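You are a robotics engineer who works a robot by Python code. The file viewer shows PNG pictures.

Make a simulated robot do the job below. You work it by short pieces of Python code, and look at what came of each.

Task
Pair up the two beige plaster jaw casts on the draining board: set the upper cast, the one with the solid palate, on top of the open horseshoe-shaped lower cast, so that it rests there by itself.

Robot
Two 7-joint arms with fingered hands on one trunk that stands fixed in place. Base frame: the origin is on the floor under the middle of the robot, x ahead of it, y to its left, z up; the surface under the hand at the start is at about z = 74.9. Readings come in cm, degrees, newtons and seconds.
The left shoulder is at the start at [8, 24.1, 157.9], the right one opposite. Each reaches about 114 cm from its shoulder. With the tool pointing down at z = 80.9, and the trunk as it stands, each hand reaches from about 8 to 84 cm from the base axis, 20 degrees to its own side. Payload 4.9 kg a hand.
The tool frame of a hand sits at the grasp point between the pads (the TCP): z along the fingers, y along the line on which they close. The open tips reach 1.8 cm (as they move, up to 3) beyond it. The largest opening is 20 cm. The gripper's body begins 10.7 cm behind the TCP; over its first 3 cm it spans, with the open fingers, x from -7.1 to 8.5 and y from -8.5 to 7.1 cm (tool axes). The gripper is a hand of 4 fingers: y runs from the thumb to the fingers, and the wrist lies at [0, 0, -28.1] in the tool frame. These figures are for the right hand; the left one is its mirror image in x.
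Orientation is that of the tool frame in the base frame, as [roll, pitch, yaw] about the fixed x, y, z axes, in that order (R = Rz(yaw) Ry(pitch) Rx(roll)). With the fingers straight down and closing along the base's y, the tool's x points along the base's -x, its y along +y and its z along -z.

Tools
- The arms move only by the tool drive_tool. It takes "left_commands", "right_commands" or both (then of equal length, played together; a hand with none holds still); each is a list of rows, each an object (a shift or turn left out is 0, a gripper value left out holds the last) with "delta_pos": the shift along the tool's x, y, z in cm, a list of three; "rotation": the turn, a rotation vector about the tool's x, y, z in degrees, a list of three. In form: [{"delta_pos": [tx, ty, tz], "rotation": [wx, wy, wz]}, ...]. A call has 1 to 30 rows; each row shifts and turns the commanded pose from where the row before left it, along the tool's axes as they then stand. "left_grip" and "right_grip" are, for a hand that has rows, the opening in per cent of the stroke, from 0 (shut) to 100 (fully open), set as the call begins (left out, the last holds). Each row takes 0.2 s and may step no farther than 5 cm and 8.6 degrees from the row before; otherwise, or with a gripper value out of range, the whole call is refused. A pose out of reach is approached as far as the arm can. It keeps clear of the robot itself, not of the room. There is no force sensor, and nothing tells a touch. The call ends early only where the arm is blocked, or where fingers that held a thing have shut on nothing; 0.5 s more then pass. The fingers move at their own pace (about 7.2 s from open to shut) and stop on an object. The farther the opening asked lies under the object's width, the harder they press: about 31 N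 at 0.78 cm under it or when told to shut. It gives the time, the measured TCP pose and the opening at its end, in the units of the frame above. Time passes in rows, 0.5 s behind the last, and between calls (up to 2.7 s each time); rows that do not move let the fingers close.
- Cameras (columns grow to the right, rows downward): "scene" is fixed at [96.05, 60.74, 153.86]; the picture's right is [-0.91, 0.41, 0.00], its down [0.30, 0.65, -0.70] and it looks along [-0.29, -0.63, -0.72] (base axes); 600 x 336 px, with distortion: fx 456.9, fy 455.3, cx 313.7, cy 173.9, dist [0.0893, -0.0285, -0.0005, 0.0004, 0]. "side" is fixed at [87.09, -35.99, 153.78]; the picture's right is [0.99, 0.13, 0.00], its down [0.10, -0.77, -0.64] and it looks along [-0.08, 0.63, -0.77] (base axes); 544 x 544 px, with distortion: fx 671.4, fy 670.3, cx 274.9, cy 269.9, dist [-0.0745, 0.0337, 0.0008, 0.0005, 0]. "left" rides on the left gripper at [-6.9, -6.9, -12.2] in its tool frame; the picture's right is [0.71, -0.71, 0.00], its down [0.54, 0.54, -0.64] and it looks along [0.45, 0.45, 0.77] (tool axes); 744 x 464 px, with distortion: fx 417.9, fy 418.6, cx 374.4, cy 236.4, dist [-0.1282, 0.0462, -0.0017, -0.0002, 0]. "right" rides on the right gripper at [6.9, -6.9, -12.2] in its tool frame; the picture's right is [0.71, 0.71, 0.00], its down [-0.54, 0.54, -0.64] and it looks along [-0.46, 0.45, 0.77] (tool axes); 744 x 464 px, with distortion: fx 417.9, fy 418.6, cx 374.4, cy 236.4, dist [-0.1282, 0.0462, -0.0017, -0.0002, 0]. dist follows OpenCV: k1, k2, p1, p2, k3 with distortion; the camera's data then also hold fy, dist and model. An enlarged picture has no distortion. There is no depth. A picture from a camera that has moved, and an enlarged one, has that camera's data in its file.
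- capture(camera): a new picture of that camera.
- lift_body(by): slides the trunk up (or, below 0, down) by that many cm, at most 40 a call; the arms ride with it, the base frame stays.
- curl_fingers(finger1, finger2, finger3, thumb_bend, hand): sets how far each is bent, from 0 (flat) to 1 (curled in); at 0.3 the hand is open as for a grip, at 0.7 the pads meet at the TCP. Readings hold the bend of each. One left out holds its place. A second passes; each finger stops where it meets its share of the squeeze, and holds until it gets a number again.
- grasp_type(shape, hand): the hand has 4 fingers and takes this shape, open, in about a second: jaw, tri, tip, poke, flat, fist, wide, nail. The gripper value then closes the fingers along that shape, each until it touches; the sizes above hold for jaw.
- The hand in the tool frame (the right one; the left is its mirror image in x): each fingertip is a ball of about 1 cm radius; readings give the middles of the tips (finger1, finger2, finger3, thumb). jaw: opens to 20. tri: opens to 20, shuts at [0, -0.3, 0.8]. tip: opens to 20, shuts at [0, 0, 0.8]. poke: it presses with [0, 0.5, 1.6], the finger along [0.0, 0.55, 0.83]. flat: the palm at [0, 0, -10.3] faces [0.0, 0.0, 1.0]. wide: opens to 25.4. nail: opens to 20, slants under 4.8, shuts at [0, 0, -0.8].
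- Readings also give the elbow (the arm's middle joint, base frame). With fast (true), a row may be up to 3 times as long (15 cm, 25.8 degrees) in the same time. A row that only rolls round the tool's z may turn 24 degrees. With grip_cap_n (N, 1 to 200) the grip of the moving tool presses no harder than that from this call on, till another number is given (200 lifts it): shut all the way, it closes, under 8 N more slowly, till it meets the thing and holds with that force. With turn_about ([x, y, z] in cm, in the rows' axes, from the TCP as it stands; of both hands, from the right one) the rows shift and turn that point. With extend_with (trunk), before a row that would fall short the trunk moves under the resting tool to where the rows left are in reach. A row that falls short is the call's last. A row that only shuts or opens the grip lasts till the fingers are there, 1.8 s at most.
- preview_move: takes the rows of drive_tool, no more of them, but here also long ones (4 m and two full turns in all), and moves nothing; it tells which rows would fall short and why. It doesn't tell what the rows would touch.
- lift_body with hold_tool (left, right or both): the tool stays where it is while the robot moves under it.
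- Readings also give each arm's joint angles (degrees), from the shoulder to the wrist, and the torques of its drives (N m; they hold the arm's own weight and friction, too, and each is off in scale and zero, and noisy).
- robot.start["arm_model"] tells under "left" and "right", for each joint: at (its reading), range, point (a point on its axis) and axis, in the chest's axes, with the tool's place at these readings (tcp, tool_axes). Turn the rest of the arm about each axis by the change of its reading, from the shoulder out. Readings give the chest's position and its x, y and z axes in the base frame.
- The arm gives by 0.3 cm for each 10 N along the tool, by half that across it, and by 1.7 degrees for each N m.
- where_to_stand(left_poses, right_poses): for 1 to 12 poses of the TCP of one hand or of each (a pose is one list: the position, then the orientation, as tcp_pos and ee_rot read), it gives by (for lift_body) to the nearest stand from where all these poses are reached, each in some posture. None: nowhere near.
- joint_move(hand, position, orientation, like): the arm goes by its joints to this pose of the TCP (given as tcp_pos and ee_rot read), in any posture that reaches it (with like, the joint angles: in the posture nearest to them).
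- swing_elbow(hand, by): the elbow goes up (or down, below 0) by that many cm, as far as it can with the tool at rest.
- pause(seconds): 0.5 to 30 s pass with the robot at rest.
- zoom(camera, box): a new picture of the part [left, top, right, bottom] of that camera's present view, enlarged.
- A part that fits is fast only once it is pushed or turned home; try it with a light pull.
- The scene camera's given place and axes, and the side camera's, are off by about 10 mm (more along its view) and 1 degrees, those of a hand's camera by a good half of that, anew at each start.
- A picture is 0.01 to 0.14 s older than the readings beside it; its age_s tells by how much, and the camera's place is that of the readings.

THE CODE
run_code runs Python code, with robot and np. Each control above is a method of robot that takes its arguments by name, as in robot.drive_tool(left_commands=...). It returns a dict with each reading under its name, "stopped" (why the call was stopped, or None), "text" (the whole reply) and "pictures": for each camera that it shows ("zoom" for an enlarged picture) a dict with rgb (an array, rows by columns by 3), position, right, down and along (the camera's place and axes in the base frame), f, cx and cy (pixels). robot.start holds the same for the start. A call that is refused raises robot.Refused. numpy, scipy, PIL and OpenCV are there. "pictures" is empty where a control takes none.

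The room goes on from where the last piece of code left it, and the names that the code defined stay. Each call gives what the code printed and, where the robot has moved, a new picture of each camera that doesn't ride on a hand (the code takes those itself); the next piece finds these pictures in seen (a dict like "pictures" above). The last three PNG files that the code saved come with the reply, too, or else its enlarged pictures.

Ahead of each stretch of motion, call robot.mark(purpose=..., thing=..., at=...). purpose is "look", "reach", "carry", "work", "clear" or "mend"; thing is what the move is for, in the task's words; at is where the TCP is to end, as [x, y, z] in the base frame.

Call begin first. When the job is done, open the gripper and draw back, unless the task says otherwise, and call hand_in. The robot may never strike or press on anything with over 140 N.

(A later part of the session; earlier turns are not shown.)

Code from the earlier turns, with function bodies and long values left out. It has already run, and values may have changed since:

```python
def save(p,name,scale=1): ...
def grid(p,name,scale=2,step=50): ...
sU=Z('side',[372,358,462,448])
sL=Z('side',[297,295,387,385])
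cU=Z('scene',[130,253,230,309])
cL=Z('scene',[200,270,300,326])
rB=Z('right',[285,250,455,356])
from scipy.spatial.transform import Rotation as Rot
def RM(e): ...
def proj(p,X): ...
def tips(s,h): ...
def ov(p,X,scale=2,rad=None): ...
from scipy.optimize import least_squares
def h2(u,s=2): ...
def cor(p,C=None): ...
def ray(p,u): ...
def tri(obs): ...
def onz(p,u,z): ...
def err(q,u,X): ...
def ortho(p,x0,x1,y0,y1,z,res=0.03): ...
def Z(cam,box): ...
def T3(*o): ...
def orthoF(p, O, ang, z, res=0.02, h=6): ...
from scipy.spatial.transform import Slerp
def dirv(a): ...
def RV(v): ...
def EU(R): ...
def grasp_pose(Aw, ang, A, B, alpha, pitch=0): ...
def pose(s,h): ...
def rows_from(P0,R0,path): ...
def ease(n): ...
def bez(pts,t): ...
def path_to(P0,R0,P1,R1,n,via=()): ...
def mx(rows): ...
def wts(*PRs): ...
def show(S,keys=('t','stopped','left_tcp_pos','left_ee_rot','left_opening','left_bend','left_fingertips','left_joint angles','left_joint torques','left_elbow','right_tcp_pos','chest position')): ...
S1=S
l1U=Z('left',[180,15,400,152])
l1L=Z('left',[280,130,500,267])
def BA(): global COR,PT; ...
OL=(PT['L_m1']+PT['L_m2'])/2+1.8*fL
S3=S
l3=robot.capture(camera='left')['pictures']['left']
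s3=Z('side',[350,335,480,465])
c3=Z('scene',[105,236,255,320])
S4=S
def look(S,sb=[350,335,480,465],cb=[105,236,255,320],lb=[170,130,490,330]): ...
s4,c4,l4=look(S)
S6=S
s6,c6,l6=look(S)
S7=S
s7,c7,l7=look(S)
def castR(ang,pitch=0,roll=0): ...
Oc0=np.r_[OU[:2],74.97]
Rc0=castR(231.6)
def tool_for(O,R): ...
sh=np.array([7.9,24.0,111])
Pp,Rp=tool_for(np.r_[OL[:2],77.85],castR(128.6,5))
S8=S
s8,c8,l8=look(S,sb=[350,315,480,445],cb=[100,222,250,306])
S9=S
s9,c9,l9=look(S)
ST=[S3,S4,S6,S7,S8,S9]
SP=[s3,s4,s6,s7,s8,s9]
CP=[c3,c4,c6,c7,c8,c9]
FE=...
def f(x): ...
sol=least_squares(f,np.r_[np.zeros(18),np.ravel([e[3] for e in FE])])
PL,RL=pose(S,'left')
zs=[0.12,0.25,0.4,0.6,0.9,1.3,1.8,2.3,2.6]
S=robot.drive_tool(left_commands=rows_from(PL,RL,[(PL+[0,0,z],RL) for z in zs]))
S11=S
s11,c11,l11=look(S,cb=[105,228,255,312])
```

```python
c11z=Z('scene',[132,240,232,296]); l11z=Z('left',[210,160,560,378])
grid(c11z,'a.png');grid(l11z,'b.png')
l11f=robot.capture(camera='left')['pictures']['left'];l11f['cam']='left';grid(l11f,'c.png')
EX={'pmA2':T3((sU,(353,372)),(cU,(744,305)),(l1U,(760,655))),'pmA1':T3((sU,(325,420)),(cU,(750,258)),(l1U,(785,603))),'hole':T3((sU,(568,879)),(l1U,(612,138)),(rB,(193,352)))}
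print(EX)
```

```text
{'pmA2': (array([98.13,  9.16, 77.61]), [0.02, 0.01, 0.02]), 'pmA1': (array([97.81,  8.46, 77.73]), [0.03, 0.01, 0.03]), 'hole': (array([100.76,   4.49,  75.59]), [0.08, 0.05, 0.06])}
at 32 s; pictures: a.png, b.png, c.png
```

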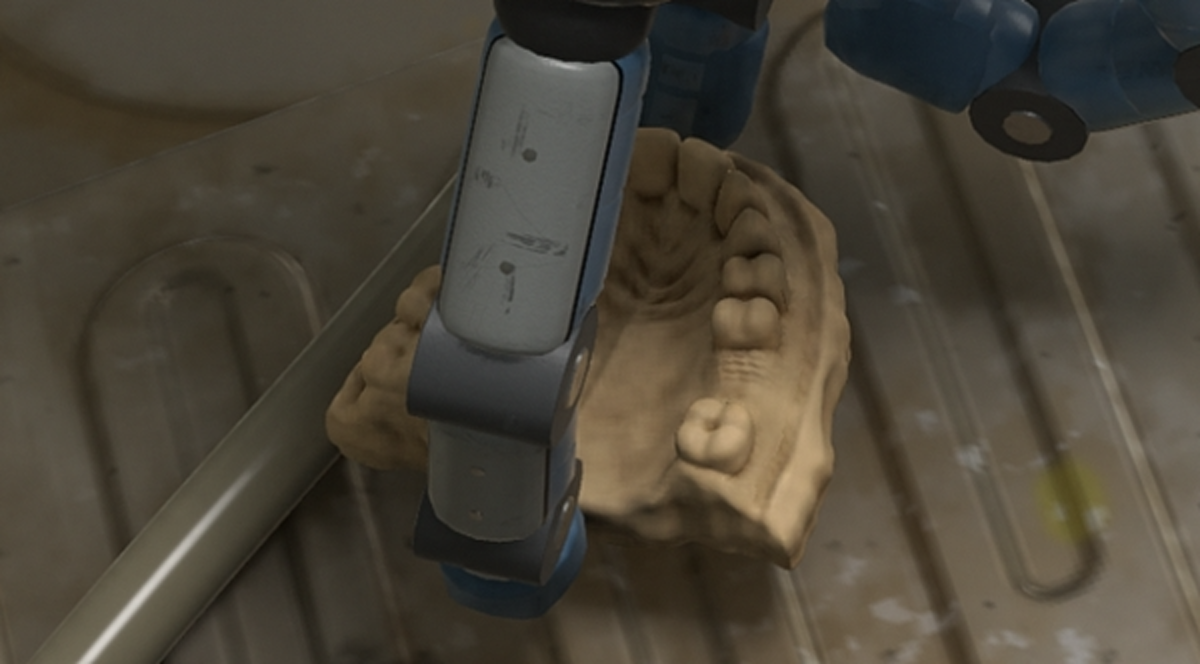

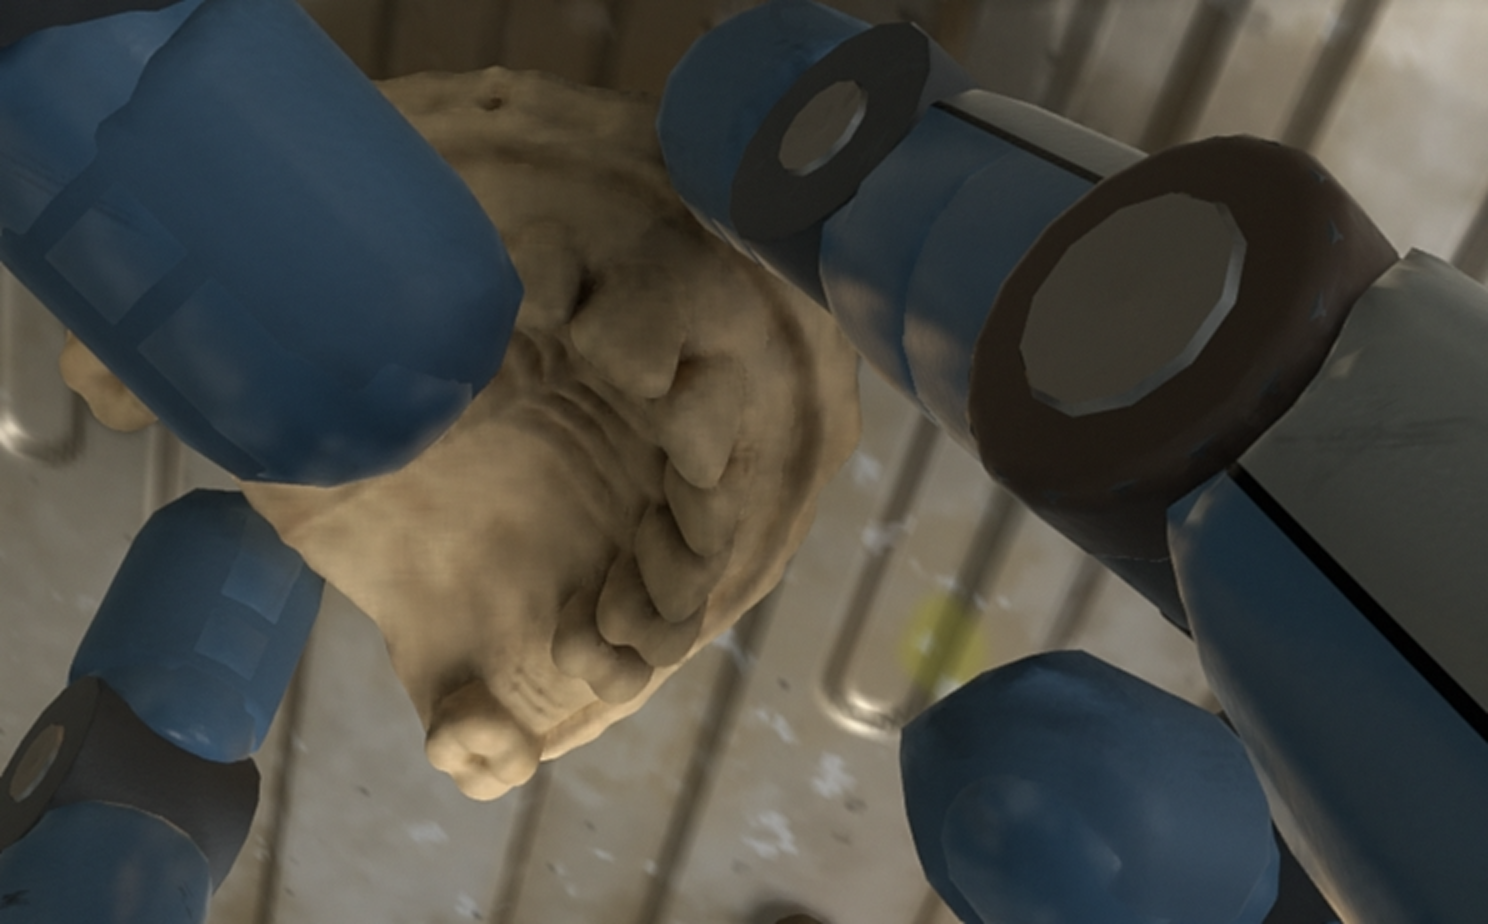

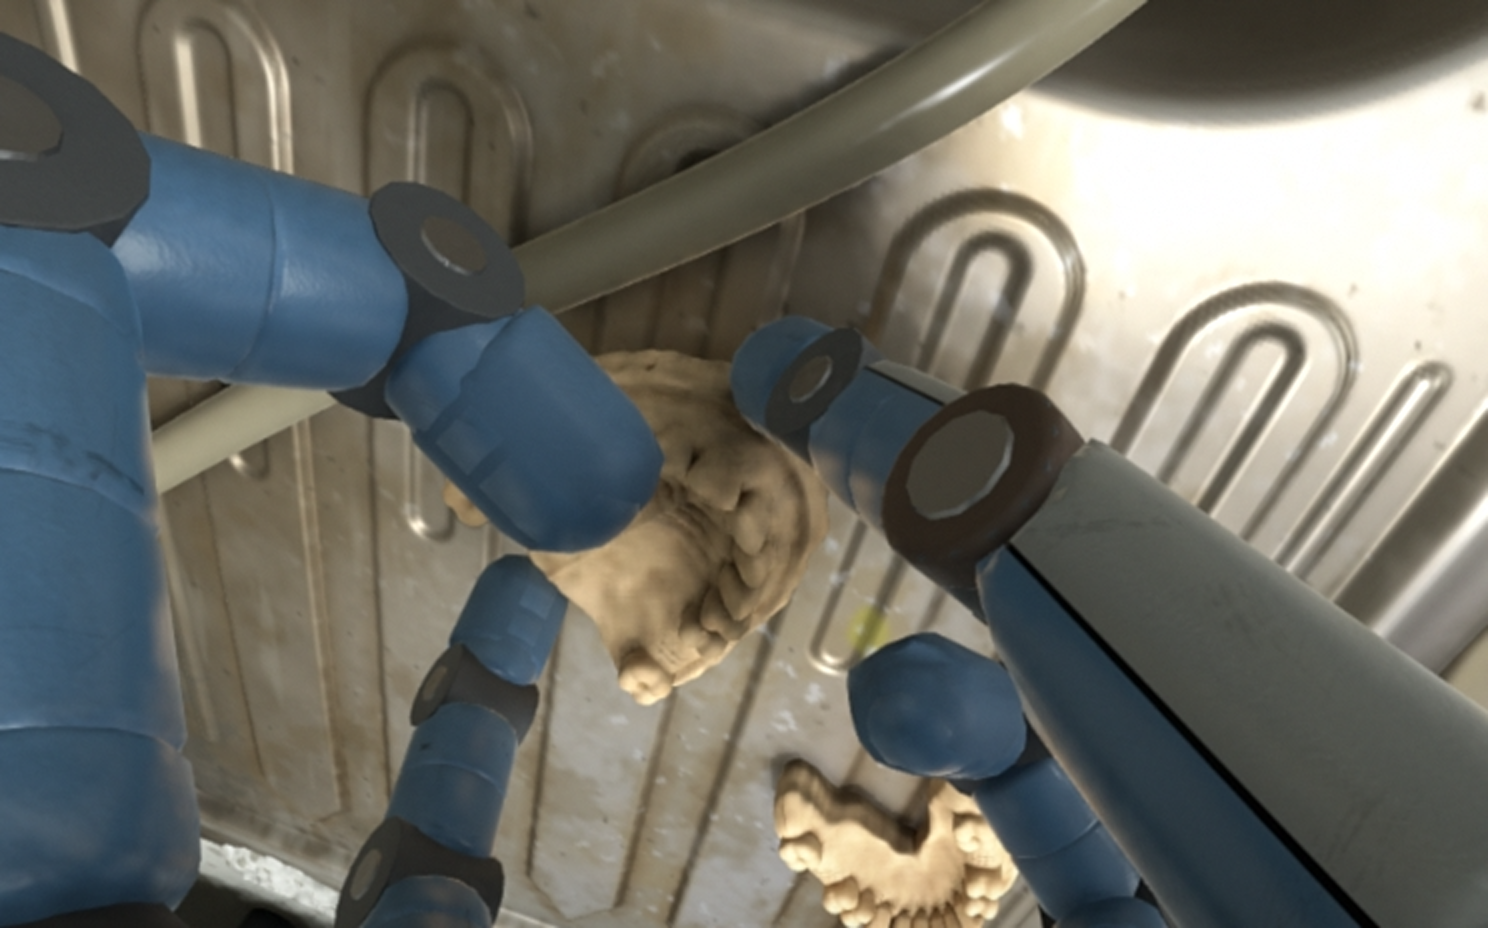

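```python
for k in EX: PT['U_'+k]=EX[k][0]
UM={k[2:]:Rc0.T@(PT[k]-Oc0) for k in PT if k[0]=='U'}
# hand camera mount, from the corrected tool poses
Pn,Rn=pose(robot.start,'left');p0=robot.start['pictures']['left']
Mp0=np.array([-6.9,-6.9,-12.2]);MR0=Rot.from_matrix(Rn.T@np.c_[p0['right'],p0['down'],p0['along']]).as_matrix()
def hcam(p,P,R,m):
    q=dict(p);q['position']=P+R@(Mp0+MR0@m[:3]);q['right'],q['down'],q['along']=(R@MR0@RV(m[3:])).T;return q
dS=sol.x[:18].reshape(6,3)
G=[(pose(S1,'left'),np.array([-.08,.03,.07]),.08,[(l1U,(684,785),'U_mA'),(l1U,(337,430),'U_mB'),(l1U,(390,374),'U_mB1'),(l1U,(516,638),'U_back'),(l1U,(697,313),'U_i1'),(l1U,(760,385),'U_i2'),(l1L,(457,610),'L_m2'),(l1L,(707,122),'b_dark'),(l1L,(719,199),'b_w2'),(l1L,(1015,320),'b_w4')]),
(pose(S4,'left'),dS[1],.04,[(l4,(178,652),'U_mB'),(l4,(246,604),'U_mB1'),(l4,(402,808),'U_back')]),
(pose(S3,'left'),dS[0],.04,[(l3,(616,655),'U_mA'),(l3,(824,869),'L_m2'),(l3,(944,860),'L_notch'),(l3,(440,501),'U_mB')]),
(pose(S11,'left'),np.zeros(3),.1,[(l11f,(799,853),'L_m2'),(l11f,(970,835),'L_m1'),(l11f,(916,850),'L_notch')])]
FT=sol.x[18:].reshape(-1,3)
F11=[(c11,3,(1557,229),0),(c11,3,(1345,270),1),(s11,2,(873,883),2),(s11,2,(670,872),3),(s11,2,(892,710),4)]
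UO=[(c11z,(712,425),'mA'),(c11z,(745,310),'pmA2'),(c11z,(752,263),'pmA1'),(c11z,(703,146),'i2'),(c11z,(648,131),'i1'),(c11z,(399,349),'mB'),(c11z,(334,410),'cB'),
(l11z,(480,760),'mA'),(l11z,(582,668),'pmA2'),(l11z,(630,640),'pmA1'),(l11z,(678,462),'i2'),(l11z,(615,370),'i1'),(l11z,(490,102),'hole'),(l11z,(277,533),'back')]
def f(x):
    m=x[:6];d=x[6:18].reshape(4,3);rr=x[18:30].reshape(4,3);c=x[30:];R=list(m/[.4,.4,.8,.5,.5,.5])+list(rr.ravel()/.15)
    for i,((P,Rm),d0,sd,ob) in enumerate(G):
        R+=list((d[i]-d0)/sd)
        for p,u,n in ob: R+=list(err(hcam(p,P+d[i],Rm@RV(rr[i]),m),h2(u),PT[n])/.05)
    P,Rm=G[3][0];P=P+d[3];Rm=Rm@RV(rr[3])
    for p,sc,u,j in F11: R+=list(err(cor(p),h2(u,sc),P+Rm@FT[j])/.03)
    for p,u,n in UO:
        q=hcam(p,P,Rm,m) if p['cam']=='left' else cor(p)
        R+=list(err(q,h2(u),c[:3]+castR(*c[3:])@UM[n])/.05)
    return np.array(R)
so=least_squares(f,np.r_[np.zeros(30),99.3,6.6,77,233,0,0]);x=so.x
print(so.cost,x[:6],x[6:18],x[30:],np.sqrt(np.diag(np.linalg.inv(so.jac.T@so.jac)))[30:]);print(so.fun[-28:]*.05)
MM=x[:6];P11=G[3][0][0]+x[15:18];R11=G[3][0][1]@RV(x[27:30])
Ot=R11.T@(x[30:33]-P11);Rt=R11.T@castR(*x[33:])
print('tips in cast frame',[(Rt.T@(np.array(t)-Ot)) for t in S11['left_fingertips']])
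for pitch in (0,3,5,7):
    P,R=tool_for(np.r_[OL[:2],77.85],castR(128.6,pitch));W=P+R@[0,0,-28.1]
    print(pitch,P,EU(R),W,np.linalg.norm(W-sh),'cam',P+R@[-6.9,-6.9,-12.2],'palm',P+R@[0,0,-12],'kn',P+R@[9.1,0,-5.9],'thumbbase',P+R@[0,-5.5,-11])
```

```text
28.574602247204375 [ 0.01  0.39  1.05 -0.11 -0.56 -0.11] [-0.05  0.01 -0.05  0.01  0.06  0.03  0.03  0.   -0.05  0.02  0.05  0.08] [ 99.04   6.89  77.01 230.03  -1.78  -0.55] [0.03 0.03 0.04 0.32 0.59 0.56]
[-0.02  0.   -0.04 -0.   -0.02  0.02  0.01 -0.04  0.04 -0.04  0.    0.08  0.01  0.02 -0.09 -0.03  0.11  0.03  0.08 -0.01 -0.01 -0.01 -0.01  0.07 -0.01 -0.1
 -0.06  0.04]
tips in cast frame [array([3.73, 3.21, 6.87]), array([-3.78,  0.07,  0.95]), array([ 4.56, -3.33,  5.11]), array([4.51, 1.13, 1.14])]
0 [86.61 19.72 80.06] [179.46  14.12  46.02] [ 91.17  24.84 107.31] 83.35927473325928 cam [78.97 21.9  93.51] palm [88.56 21.9  91.7 ] kn [93.69 27.14 83.56] thumbbase [84.43 25.53 90.68]
3 [86.68 19.62 80.27] [-177.48   13.71   46.76] [ 92.14  23.63 107.54] 84.31163342147295 cam [79.49 21.25 94.04] palm [89.01 21.33 91.91] kn [93.88 26.9  83.84] thumbbase [84.85 25.   91.18]
5 [86.73 19.56 80.4 ] [-175.45   13.42   47.24] [ 92.79  22.81 107.65] 84.96203402443699 cam [79.84 20.81 94.36] palm [89.32 20.95 92.04] kn [94.02 26.74 84.01] thumbbase [85.15 24.63 91.49]
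7 [86.79 19.48 80.53] [-173.42   13.11   47.7 ] [ 93.44  22.   107.72] 85.62359086986677 cam [80.21 20.35 94.67] palm [89.63 20.56 92.14] kn [94.15 26.57 84.17] thumbbase [85.45 24.25 91.79]
at 32 s; pictures: none, as the robot has not moved
```

```python
PL,RL=P11,R11
O0=PL+RL@Ot;R0c=RL@Rt
O1=np.r_[OL[:2],79.0];R1c=castR(128.6,5.5)
cp=path_to(O0,R0c,O1,R1c,23,via=[(98.3,7.7,81),(90.3,16.5,81.5)])
path=[tool_for(O,R) for O,R in cp]
for (O,_),(P,R) in list(zip(cp,path))[1::2]:
    W=P+R@[0,0,-28.1];print(O,round(np.linalg.norm((O-OL)[:2]),1),W,round(np.linalg.norm(W-sh),1),P+R@[9.1,0,-5.9],P+R@[-6.9,-6.9,-12.2])
lrows=rows_from(PL,RL,path);print(mx(lrows))
t=robot.preview_move(left_commands=lrows)['text'];print(t)
assert t.startswith('every row')
Pp,Rp=tool_for(np.r_[OL[:2],77.85],R1c)
robot.mark(purpose='carry',thing='upper cast',at=[float(v) for v in Pp])
S=robot.drive_tool(left_commands=lrows);show(S);S12=S;print(path[-1][0],EU(path[-1][1]))
s12,c12,l12=look(S,sb=[287,270,397,380],cb=[190,262,310,329],lb=[210,140,560,358])
```

```text
[98.99  6.95 77.23] 13.8 [ 90.84   6.21 106.6 ] 84.9 [88.4   9.01 82.89] [95.91 -4.93 92.52]
[98.77  7.19 77.83] 13.4 [ 90.81   7.24 107.26] 84.7 [88.47 10.26 83.57] [94.68 -4.33 93.15]
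[98.2   7.82 78.65] 12.6 [ 90.71   9.07 108.18] 84.2 [88.56 12.41 84.51] [92.61 -2.96 94.04]
[97.14  8.98 79.49] 11.0 [ 90.52  11.65 109.13] 83.6 [88.68 15.36 85.49] [89.8  -0.51 95.  ]
[95.63 10.64 80.15] 8.8 [ 90.33  14.7  109.89] 83.0 [88.93 18.75 86.29] [86.64  3.03 95.82]
[93.88 12.56 80.49] 6.2 [ 90.29  17.74 110.32] 82.6 [89.43 22.03 86.73] [83.65  7.3  96.36]
[92.23 14.39 80.48] 3.7 [ 90.52  20.22 110.35] 82.7 [90.23 24.63 86.77] [81.36 11.63 96.56]
[90.96 15.79 80.18] 1.8 [ 91.05  21.83 110.06] 83.2 [91.28 26.21 86.47] [80.04 15.39 96.45]
[90.19 16.63 79.73] 0.7 [ 91.77  22.56 109.59] 83.9 [92.43 26.84 85.99] [79.6  18.15 96.15]
[89.85 17.01 79.3 ] 0.2 [ 92.47  22.69 109.13] 84.6 [93.41 26.86 85.52] [79.71 19.84 95.83]
[89.75 17.12 79.03] 0.0 [ 92.89  22.63 108.85] 85.0 [93.97 26.72 85.24] [79.9  20.6  95.62]
(np.float64(1.7473297871408089), np.float64(6.933423537035882))
every row is in reach
left fingertips at the last pose, as now bent (base frame): [[85.3, 17.5, 86.0], [92.1, 14.0, 79.5], [89.8, 22.3, 84.5], [86.1, 19.8, 80.4]]
t 37.5
stopped None
left_tcp_pos [86.8, 19.39, 81.43]
left_ee_rot [-175.3, 13.2, 47.3]
left_opening 4.52
left_bend [0.75, 0.42, 0.75, 0.8]
left_fingertips [[-3.45, -0.02, -3.94], [0.08, 7.78, 1.35], [3.38, 0.0, -3.84], [0.05, -0.57, 1.09]]
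left_joint angles [8.5, 74.2, -33.6, 36.2, 43.0, -115.2, -28.7]
left_joint torques [0.61, 48.27, 5.2, 10.22, 0.11, -0.49, 0.12]
left_elbow [51.79, 28.27, 102.03]
right_tcp_pos [51.75, -20.18, 49.13]
chest position [0.57, 0.01, 110.91]
[86.75 19.54 81.58] [-174.94   13.35   47.35]
at 38 s; pictures: scene, side, a.png, b.png, c.png
```

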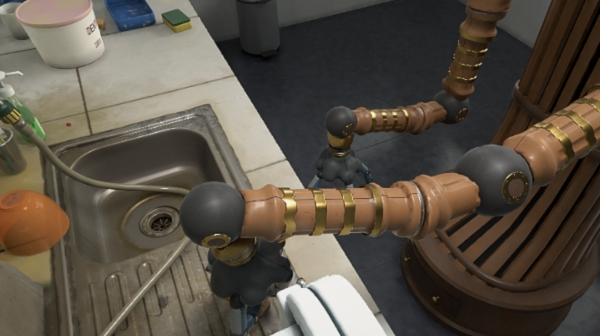

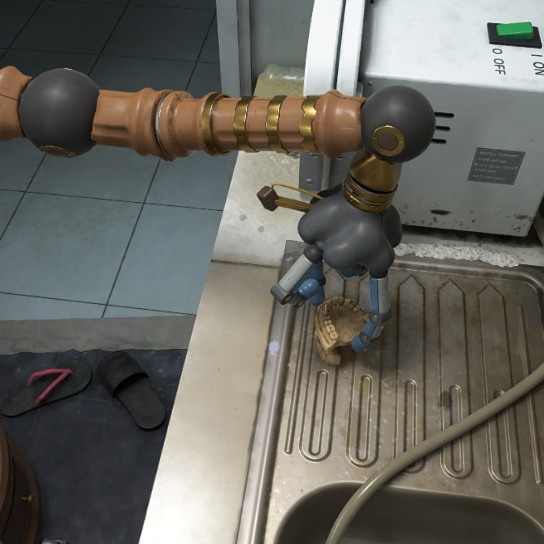

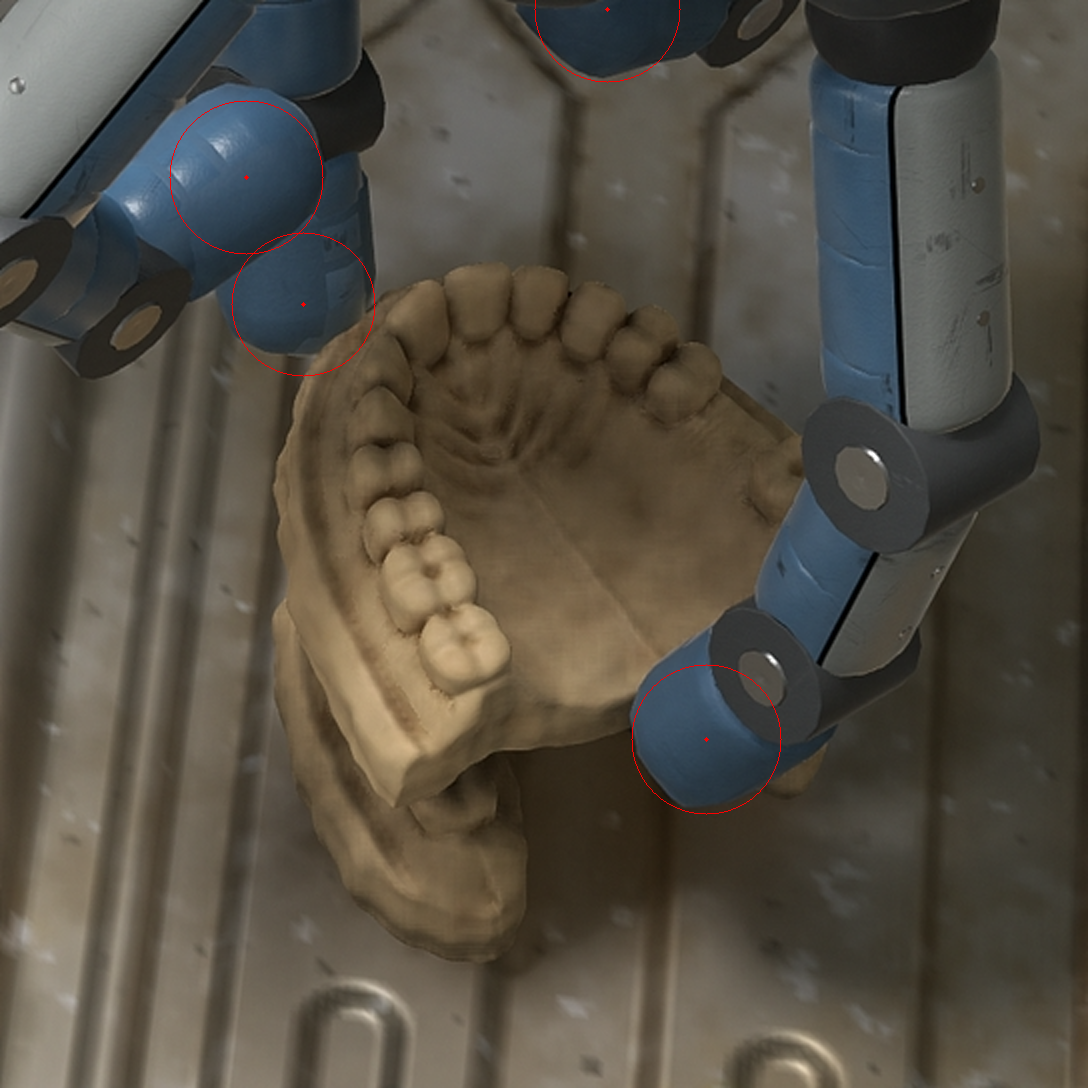

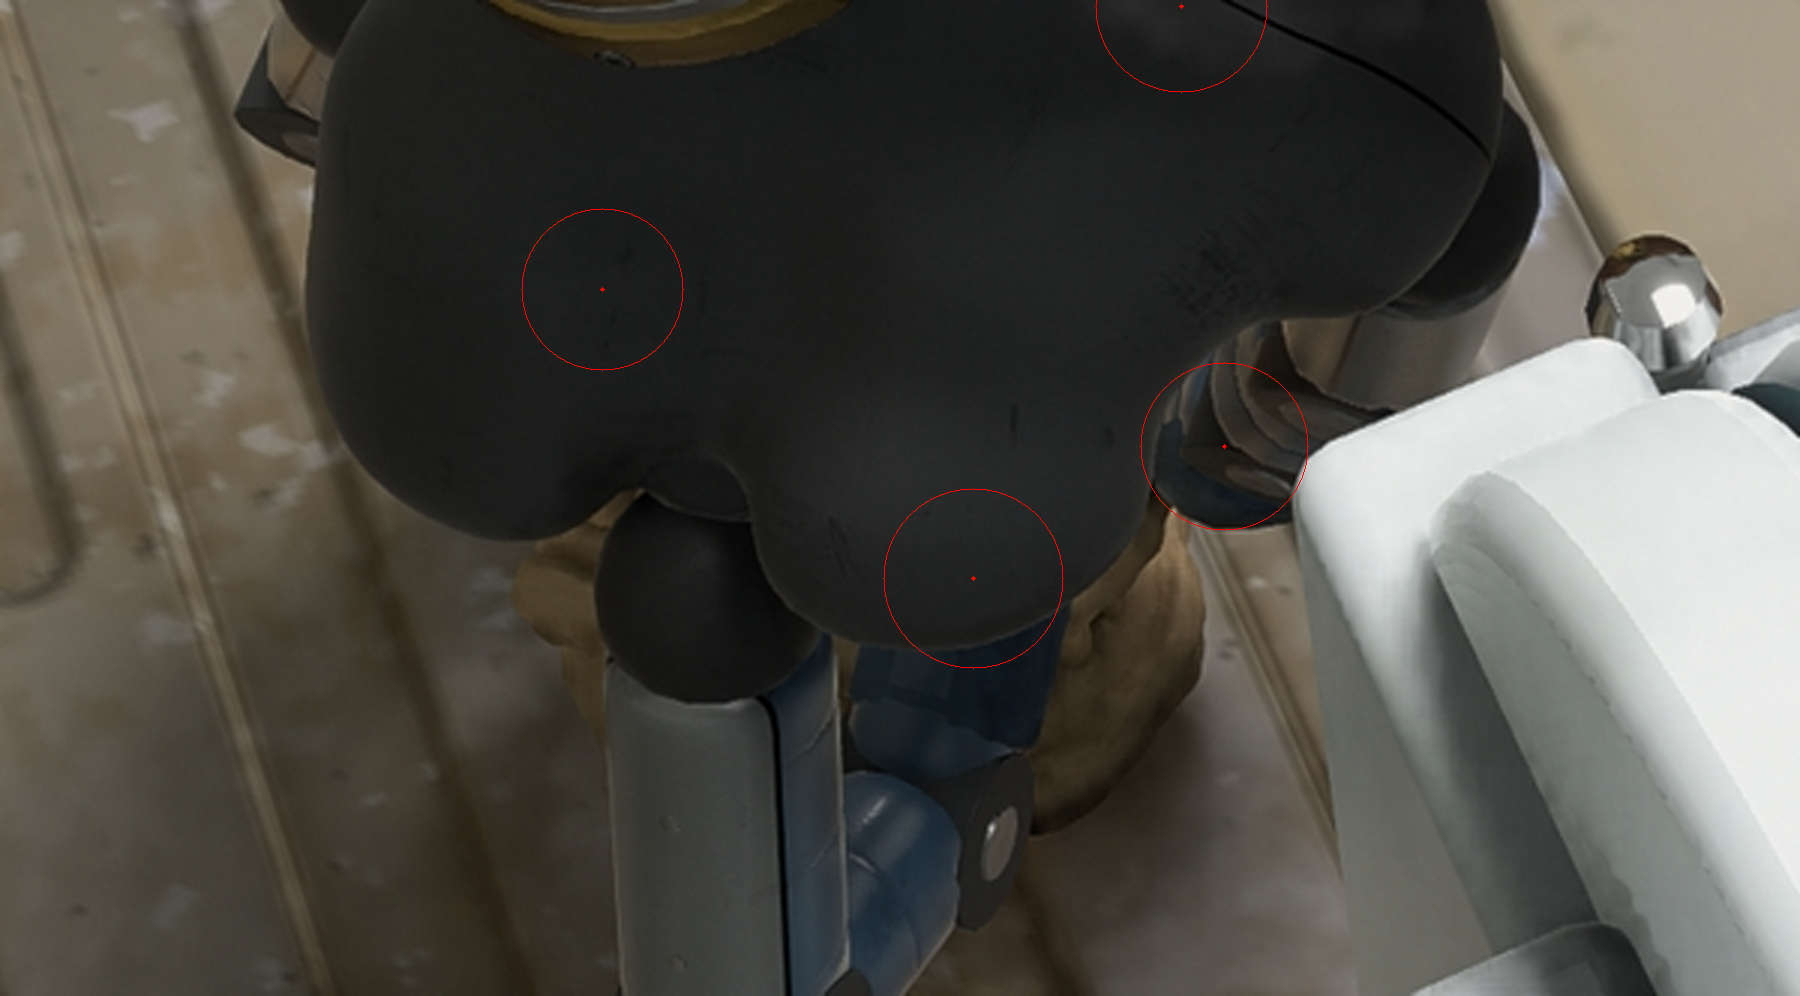

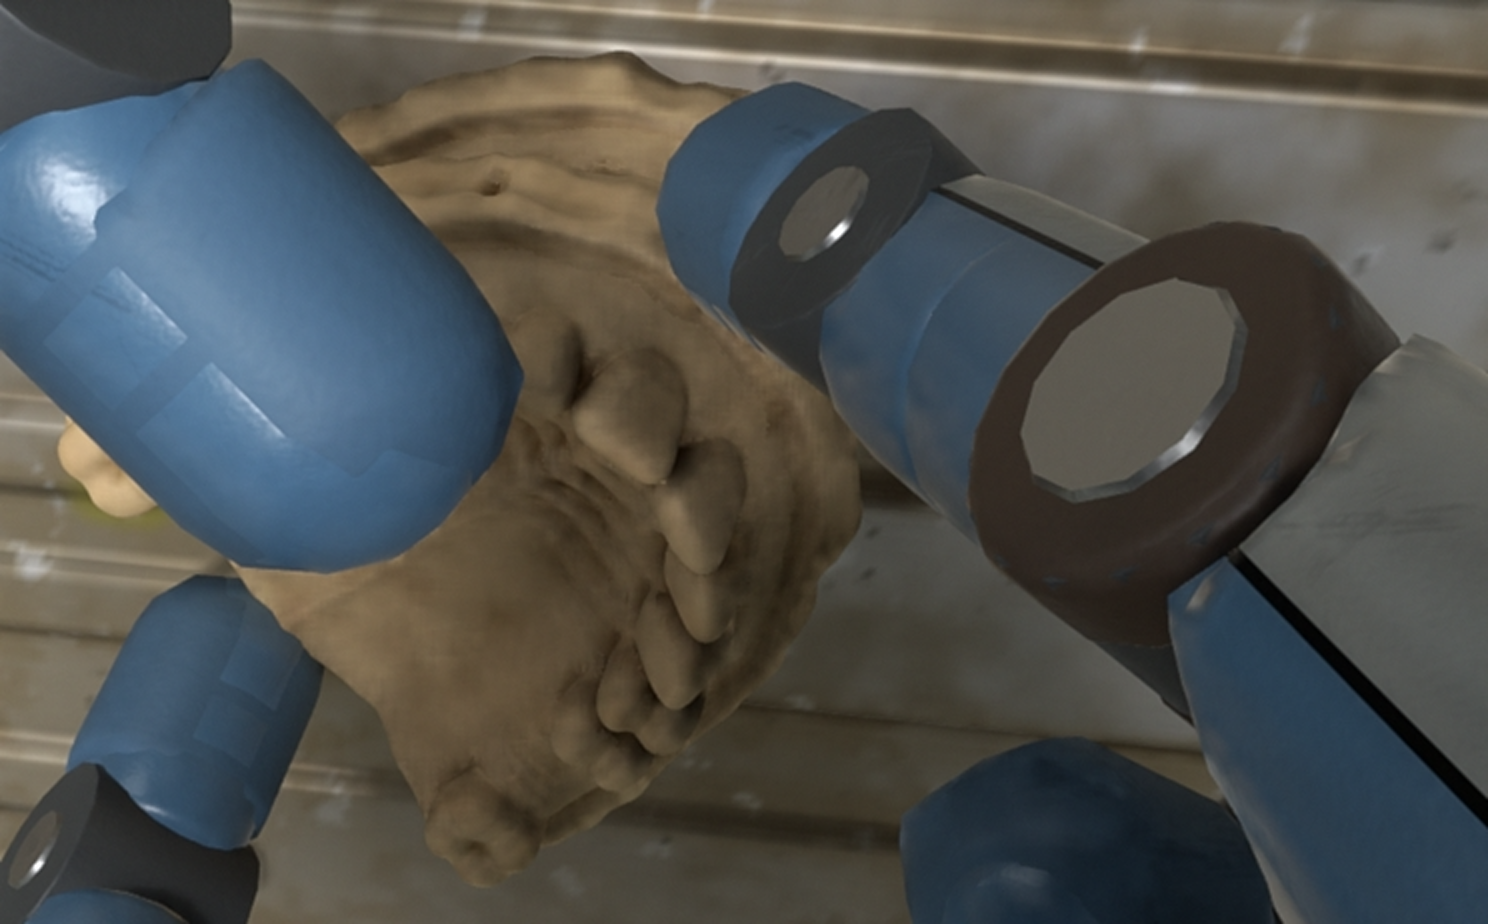

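```python
P12,R12=pose(S,'left');Pc,Rcm=path[-1]
bump=T3((sL,(215,452)),(cL,(829,292)));print(bump)
q=hcam(l12,P12,R12,MM);print({k:proj(q,PT[k])[0]*2 for k in ('b_w1','b_w2','b_w3','b_dark')},proj(q,bump[0])*2)
SO=[((465,640),'mB'),((431,571),'mB1'),((795,468),'mA'),((683,362),'pmA2'),((642,330),'pmA1'),((478,270),'i2'),((412,293),'i1')]
def f(x):
    P=P12+x[:3];Rm=R12@RV(x[3:6]);R=list(x[:3]/.1)+list((P-Pc)/.12)+list(x[3:6]/.2)+list(x[6:9]/.05)+list(x[9:]/.6)
    O=P+Rm@(Ot+x[6:9]);Rc=Rm@Rt@RV(x[9:])
    for u,n in SO: R+=list(err(cor(s12),h2(u),O+Rc@UM[n])/.05)
    return np.array(R)
so=least_squares(f,np.zeros(12));x=so.x;print(so.cost,x,so.fun[15:]*.05)
P12e=P12+x[:3];R12e=R12@RV(x[3:6]);O12=P12e+R12e@(Ot+x[6:9]);Rc12=R12e@Rt@RV(x[9:])
print(O12,OL,Rot.from_matrix(Rc12).as_euler('ZYX',degrees=True))
LT={'can1':T3((sL,(338,343)),(cL,(742,262))),'lat1':T3((sL,(352,293)),(cL,(755,303))),'c1':T3((sL,(378,257)),(cL,(751,343))),'c2':T3((sL,(430,236)),(cL,(727,378))),
'lat2':T3((sL,(487,233)),(cL,(693,411))),'can2':T3((sL,(556,244)),(cL,(640,428))),'pm1a':T3((sL,(335,420)),(cL,(724,234))),'pm1b':T3((sL,(348,485)),(cL,(692,200))),
'pm2a':T3((sL,(612,292)),(cL,(590,440))),'pm2b':T3((sL,(665,330)),(cL,(541,438)))}
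LP={k:v[0] for k,v in LT.items()};LP['m1']=PT['L_m1']+[0,0,.12];LP['m2']=PT['L_m2']+[0,0,.12]
for k,v in LP.items(): print(k,Rc12.T@(v-O12))
```

```text
(array([86.21, 17.52, 75.94]), [0.02, 0.02])
{'b_w1': array([360.85, 393.51]), 'b_w2': array([246.73, 346.28]), 'b_w3': array([473.58, 387.74]), 'b_dark': array([182.02, 360.6 ])} [[605.98  54.35]]
7.06167607803296 [-0.11  0.07  0.05 -0.04 -0.04 -0.01 -0.02 -0.03  0.02  0.12  0.64  0.39] [ 0.    0.05 -0.04  0.04  0.    0.01  0.04  0.04  0.02 -0.07 -0.04 -0.05  0.05 -0.02]
[89.66 17.05 78.91] [89.75 17.13 77.49] [129.05  -4.49  -0.08]
can1 [ 1.8   1.27 -0.92]
lat1 [ 2.31  0.75 -0.98]
c1 [ 2.58  0.18 -1.05]
c2 [ 2.53 -0.49 -1.05]
lat2 [ 2.29 -1.13 -1.15]
can2 [ 1.74 -1.72 -1.09]
pm1a [ 1.12  1.73 -1.25]
pm1b [ 0.35  2.07 -1.26]
pm2a [ 1.01 -2.06 -1.39]
pm2b [ 0.29 -2.32 -1.41]
m1 [-1.87  2.45 -1.17]
m2 [-1.9  -2.67 -1.16]
at 38 s; pictures: none, as the robot has not moved
```

```python
O2=O12+[0.06,0.1,-1.08];R2c=Rc12@RV([0,-1.2,0])
sl=Slerp([0,1],Rot.from_matrix([Rc12,R2c]))
Ot2=R12e.T@(O12-P12e);Rt2=R12e.T@Rc12
path2=[]
for t in (0.2,0.5,0.72,0.87,0.96,1):
    Rw=sl(t).as_matrix()@Rt2.T;path2.append((O12+(O2-O12)*t-Rw@Ot2,Rw))
lrows=rows_from(P12e,R12e,path2)
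t=robot.preview_move(left_commands=lrows)['text'];print(t);assert t.startswith('every row')
S=robot.drive_tool(left_commands=lrows);show(S);S13=S;print(path2[-1][0],EU(path2[-1][1]))
s13,c13,l13=look(S,sb=[287,270,397,380],cb=[190,262,310,329],lb=[210,140,560,358])
```

```text
every row is in reach
left fingertips at the last pose, as now bent (base frame): [[85.5, 17.4, 85.0], [92.2, 14.1, 78.4], [90.0, 22.3, 83.5], [86.2, 19.8, 79.4]]
t 38.9
stopped None
left_tcp_pos [87.04, 19.48, 80.39]
left_ee_rot [-174.2, 13.3, 47.4]
left_opening 4.52
left_bend [0.75, 0.42, 0.75, 0.8]
left_fingertips [[-3.45, -0.02, -3.94], [0.08, 7.78, 1.35], [3.38, 0.0, -3.84], [0.05, -0.57, 1.09]]
left_joint angles [7.4, 75.2, -34.1, 32.4, 42.4, -113.9, -29.9]
left_joint torques [-0.15, 47.91, 4.61, 11.14, 0.13, -0.51, 0.1]
left_elbow [52.11, 27.77, 102.72]
right_tcp_pos [51.75, -20.19, 49.13]
chest position [0.57, 0.01, 110.91]
[86.78 19.51 80.47] [-174.12   13.06   47.59]
at 39 s; pictures: scene, side, a.png, b.png, c.png
```

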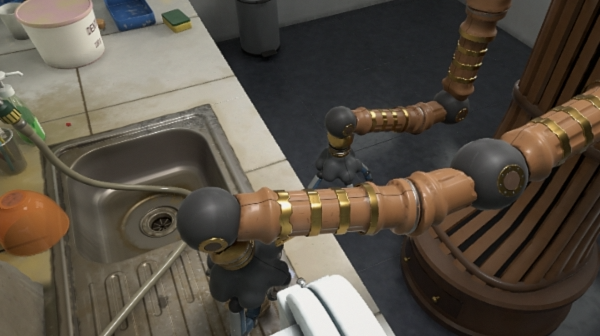

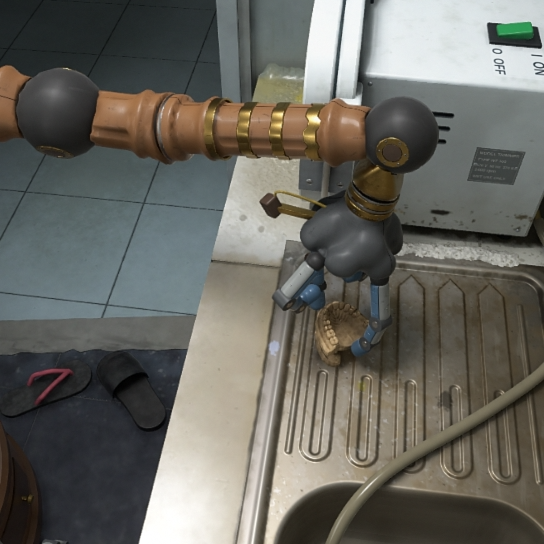

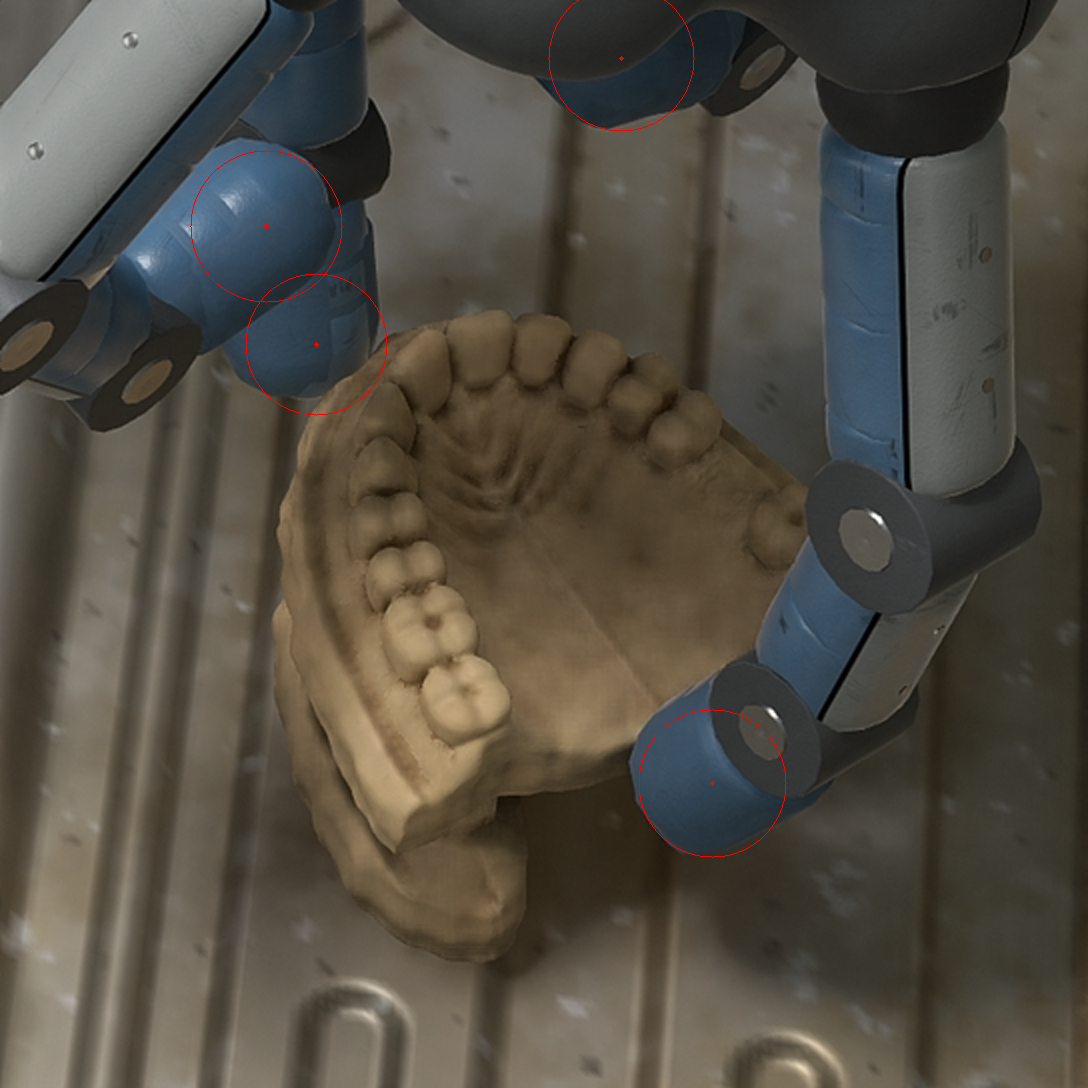

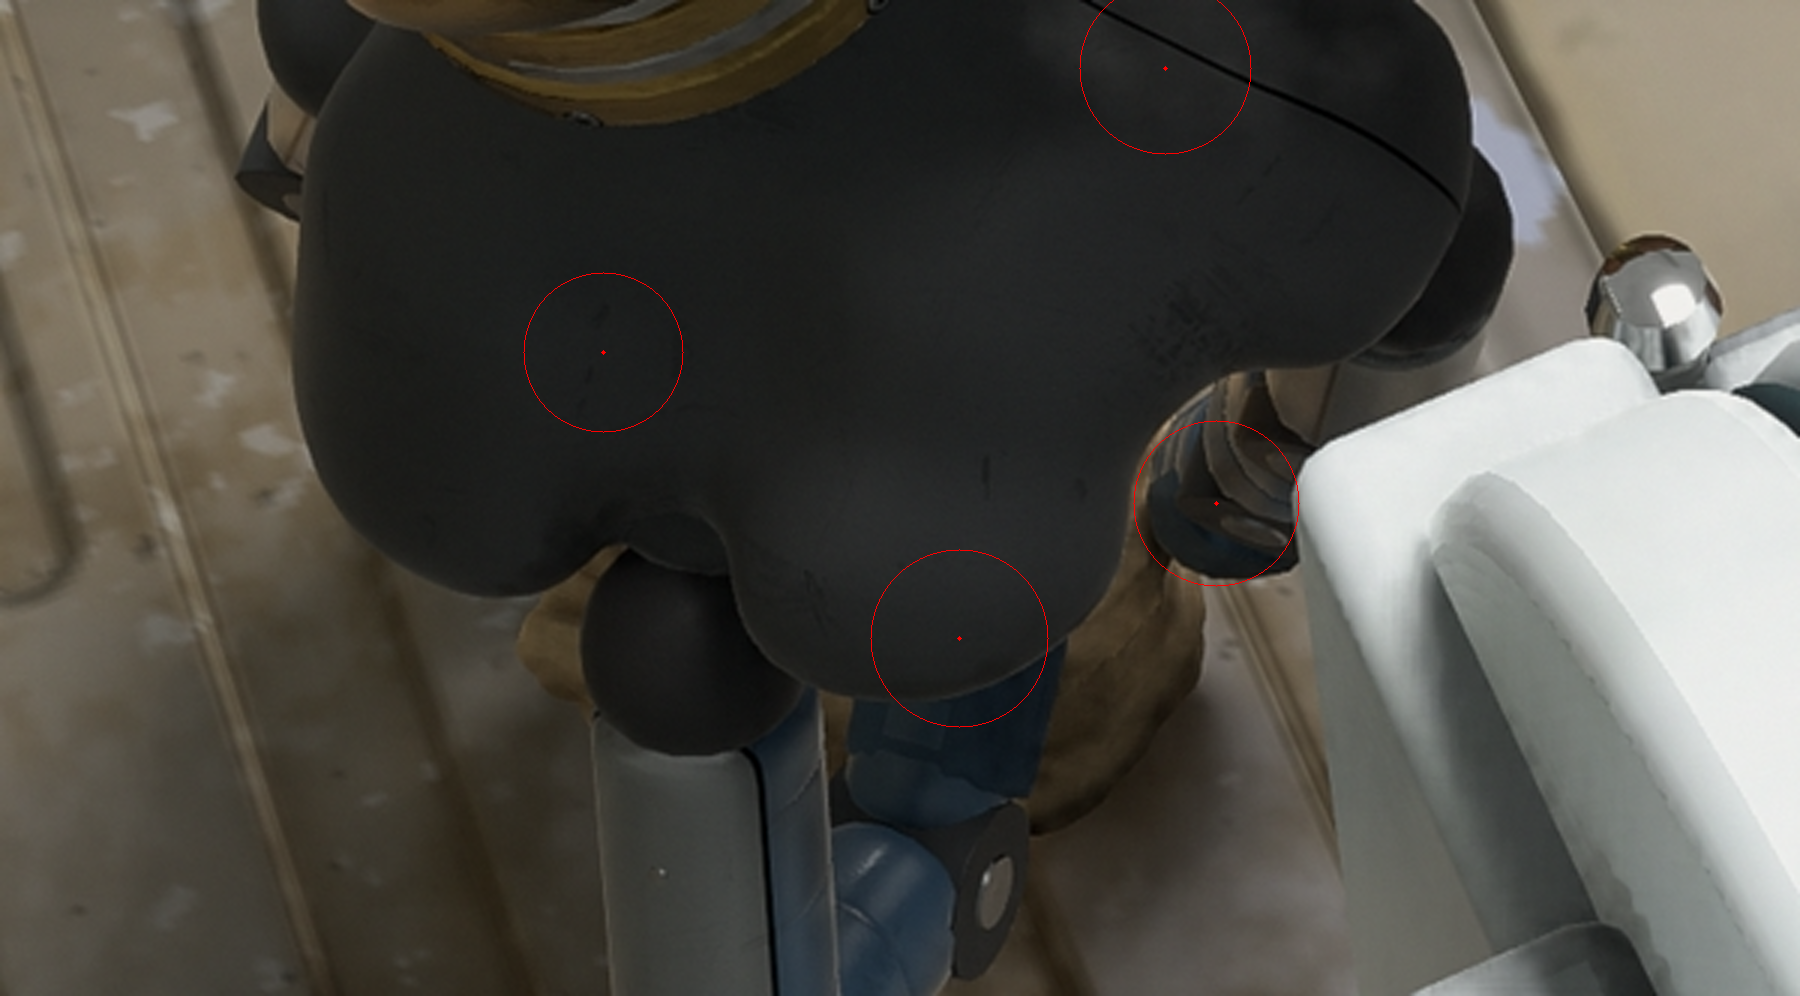

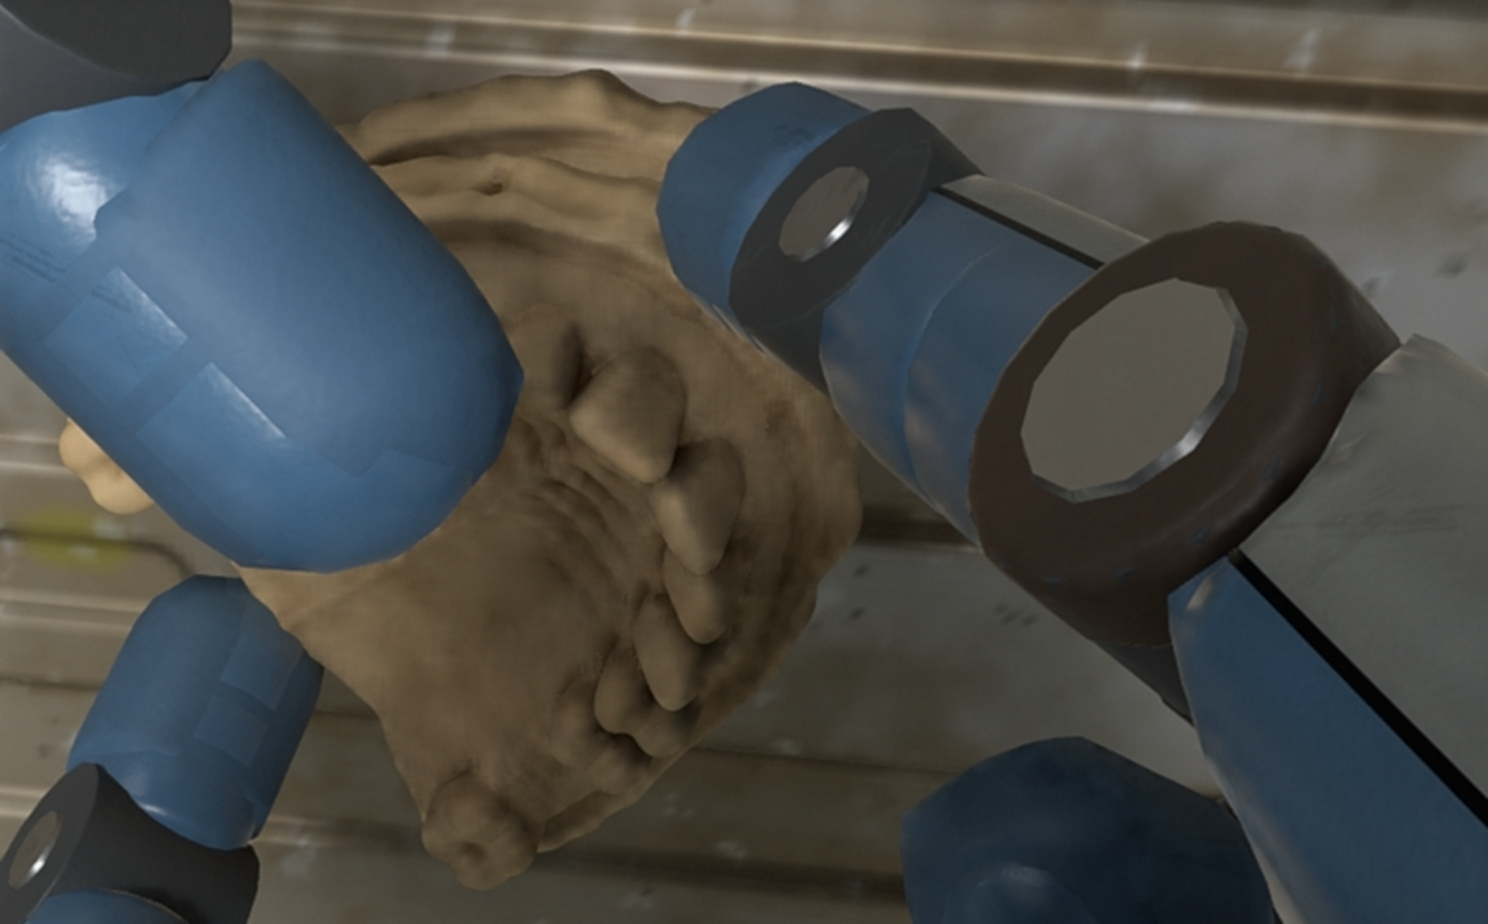

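```python
Pend=np.array([77.,11.,91.])
robot.mark(purpose='clear',thing='upper cast',at=[float(v) for v in Pend])
S=robot.curl_fingers(finger2=0.35,thumb_bend=0.6,hand='left');show(S);S14=S
print(tips(S,'left'))
s14,c14,l14=look(S,sb=[287,270,397,380],cb=[190,262,310,329],lb=[210,140,560,358])
```

```text
t 40.2
stopped None
left_tcp_pos [87.04, 19.49, 80.4]
left_ee_rot [-174.2, 13.2, 47.6]
left_opening 6.98
left_bend [0.75, 0.35, 0.75, 0.61]
left_fingertips [[-3.45, -0.02, -3.94], [-0.03, 9.71, 0.78], [3.38, 0.0, -3.84], [0.01, -5.49, 1.8]]
left_joint angles [7.5, 75.1, -34.1, 32.5, 42.4, -113.8, -29.9]
left_joint torques [0.05, 47.7, 5.21, 10.32, 0.17, -0.62, 0.19]
left_elbow [52.11, 27.77, 102.72]
right_tcp_pos [51.75, -20.19, 49.13]
chest position [0.56, 0.01, 110.91]
[[85.66 17.42 85.01]
 [93.83 12.71 78.7 ]
 [90.13 22.3  83.35]
 [82.69 23.09 79.19]]
at 40 s; pictures: scene, side, a.png, b.png, c.png
```

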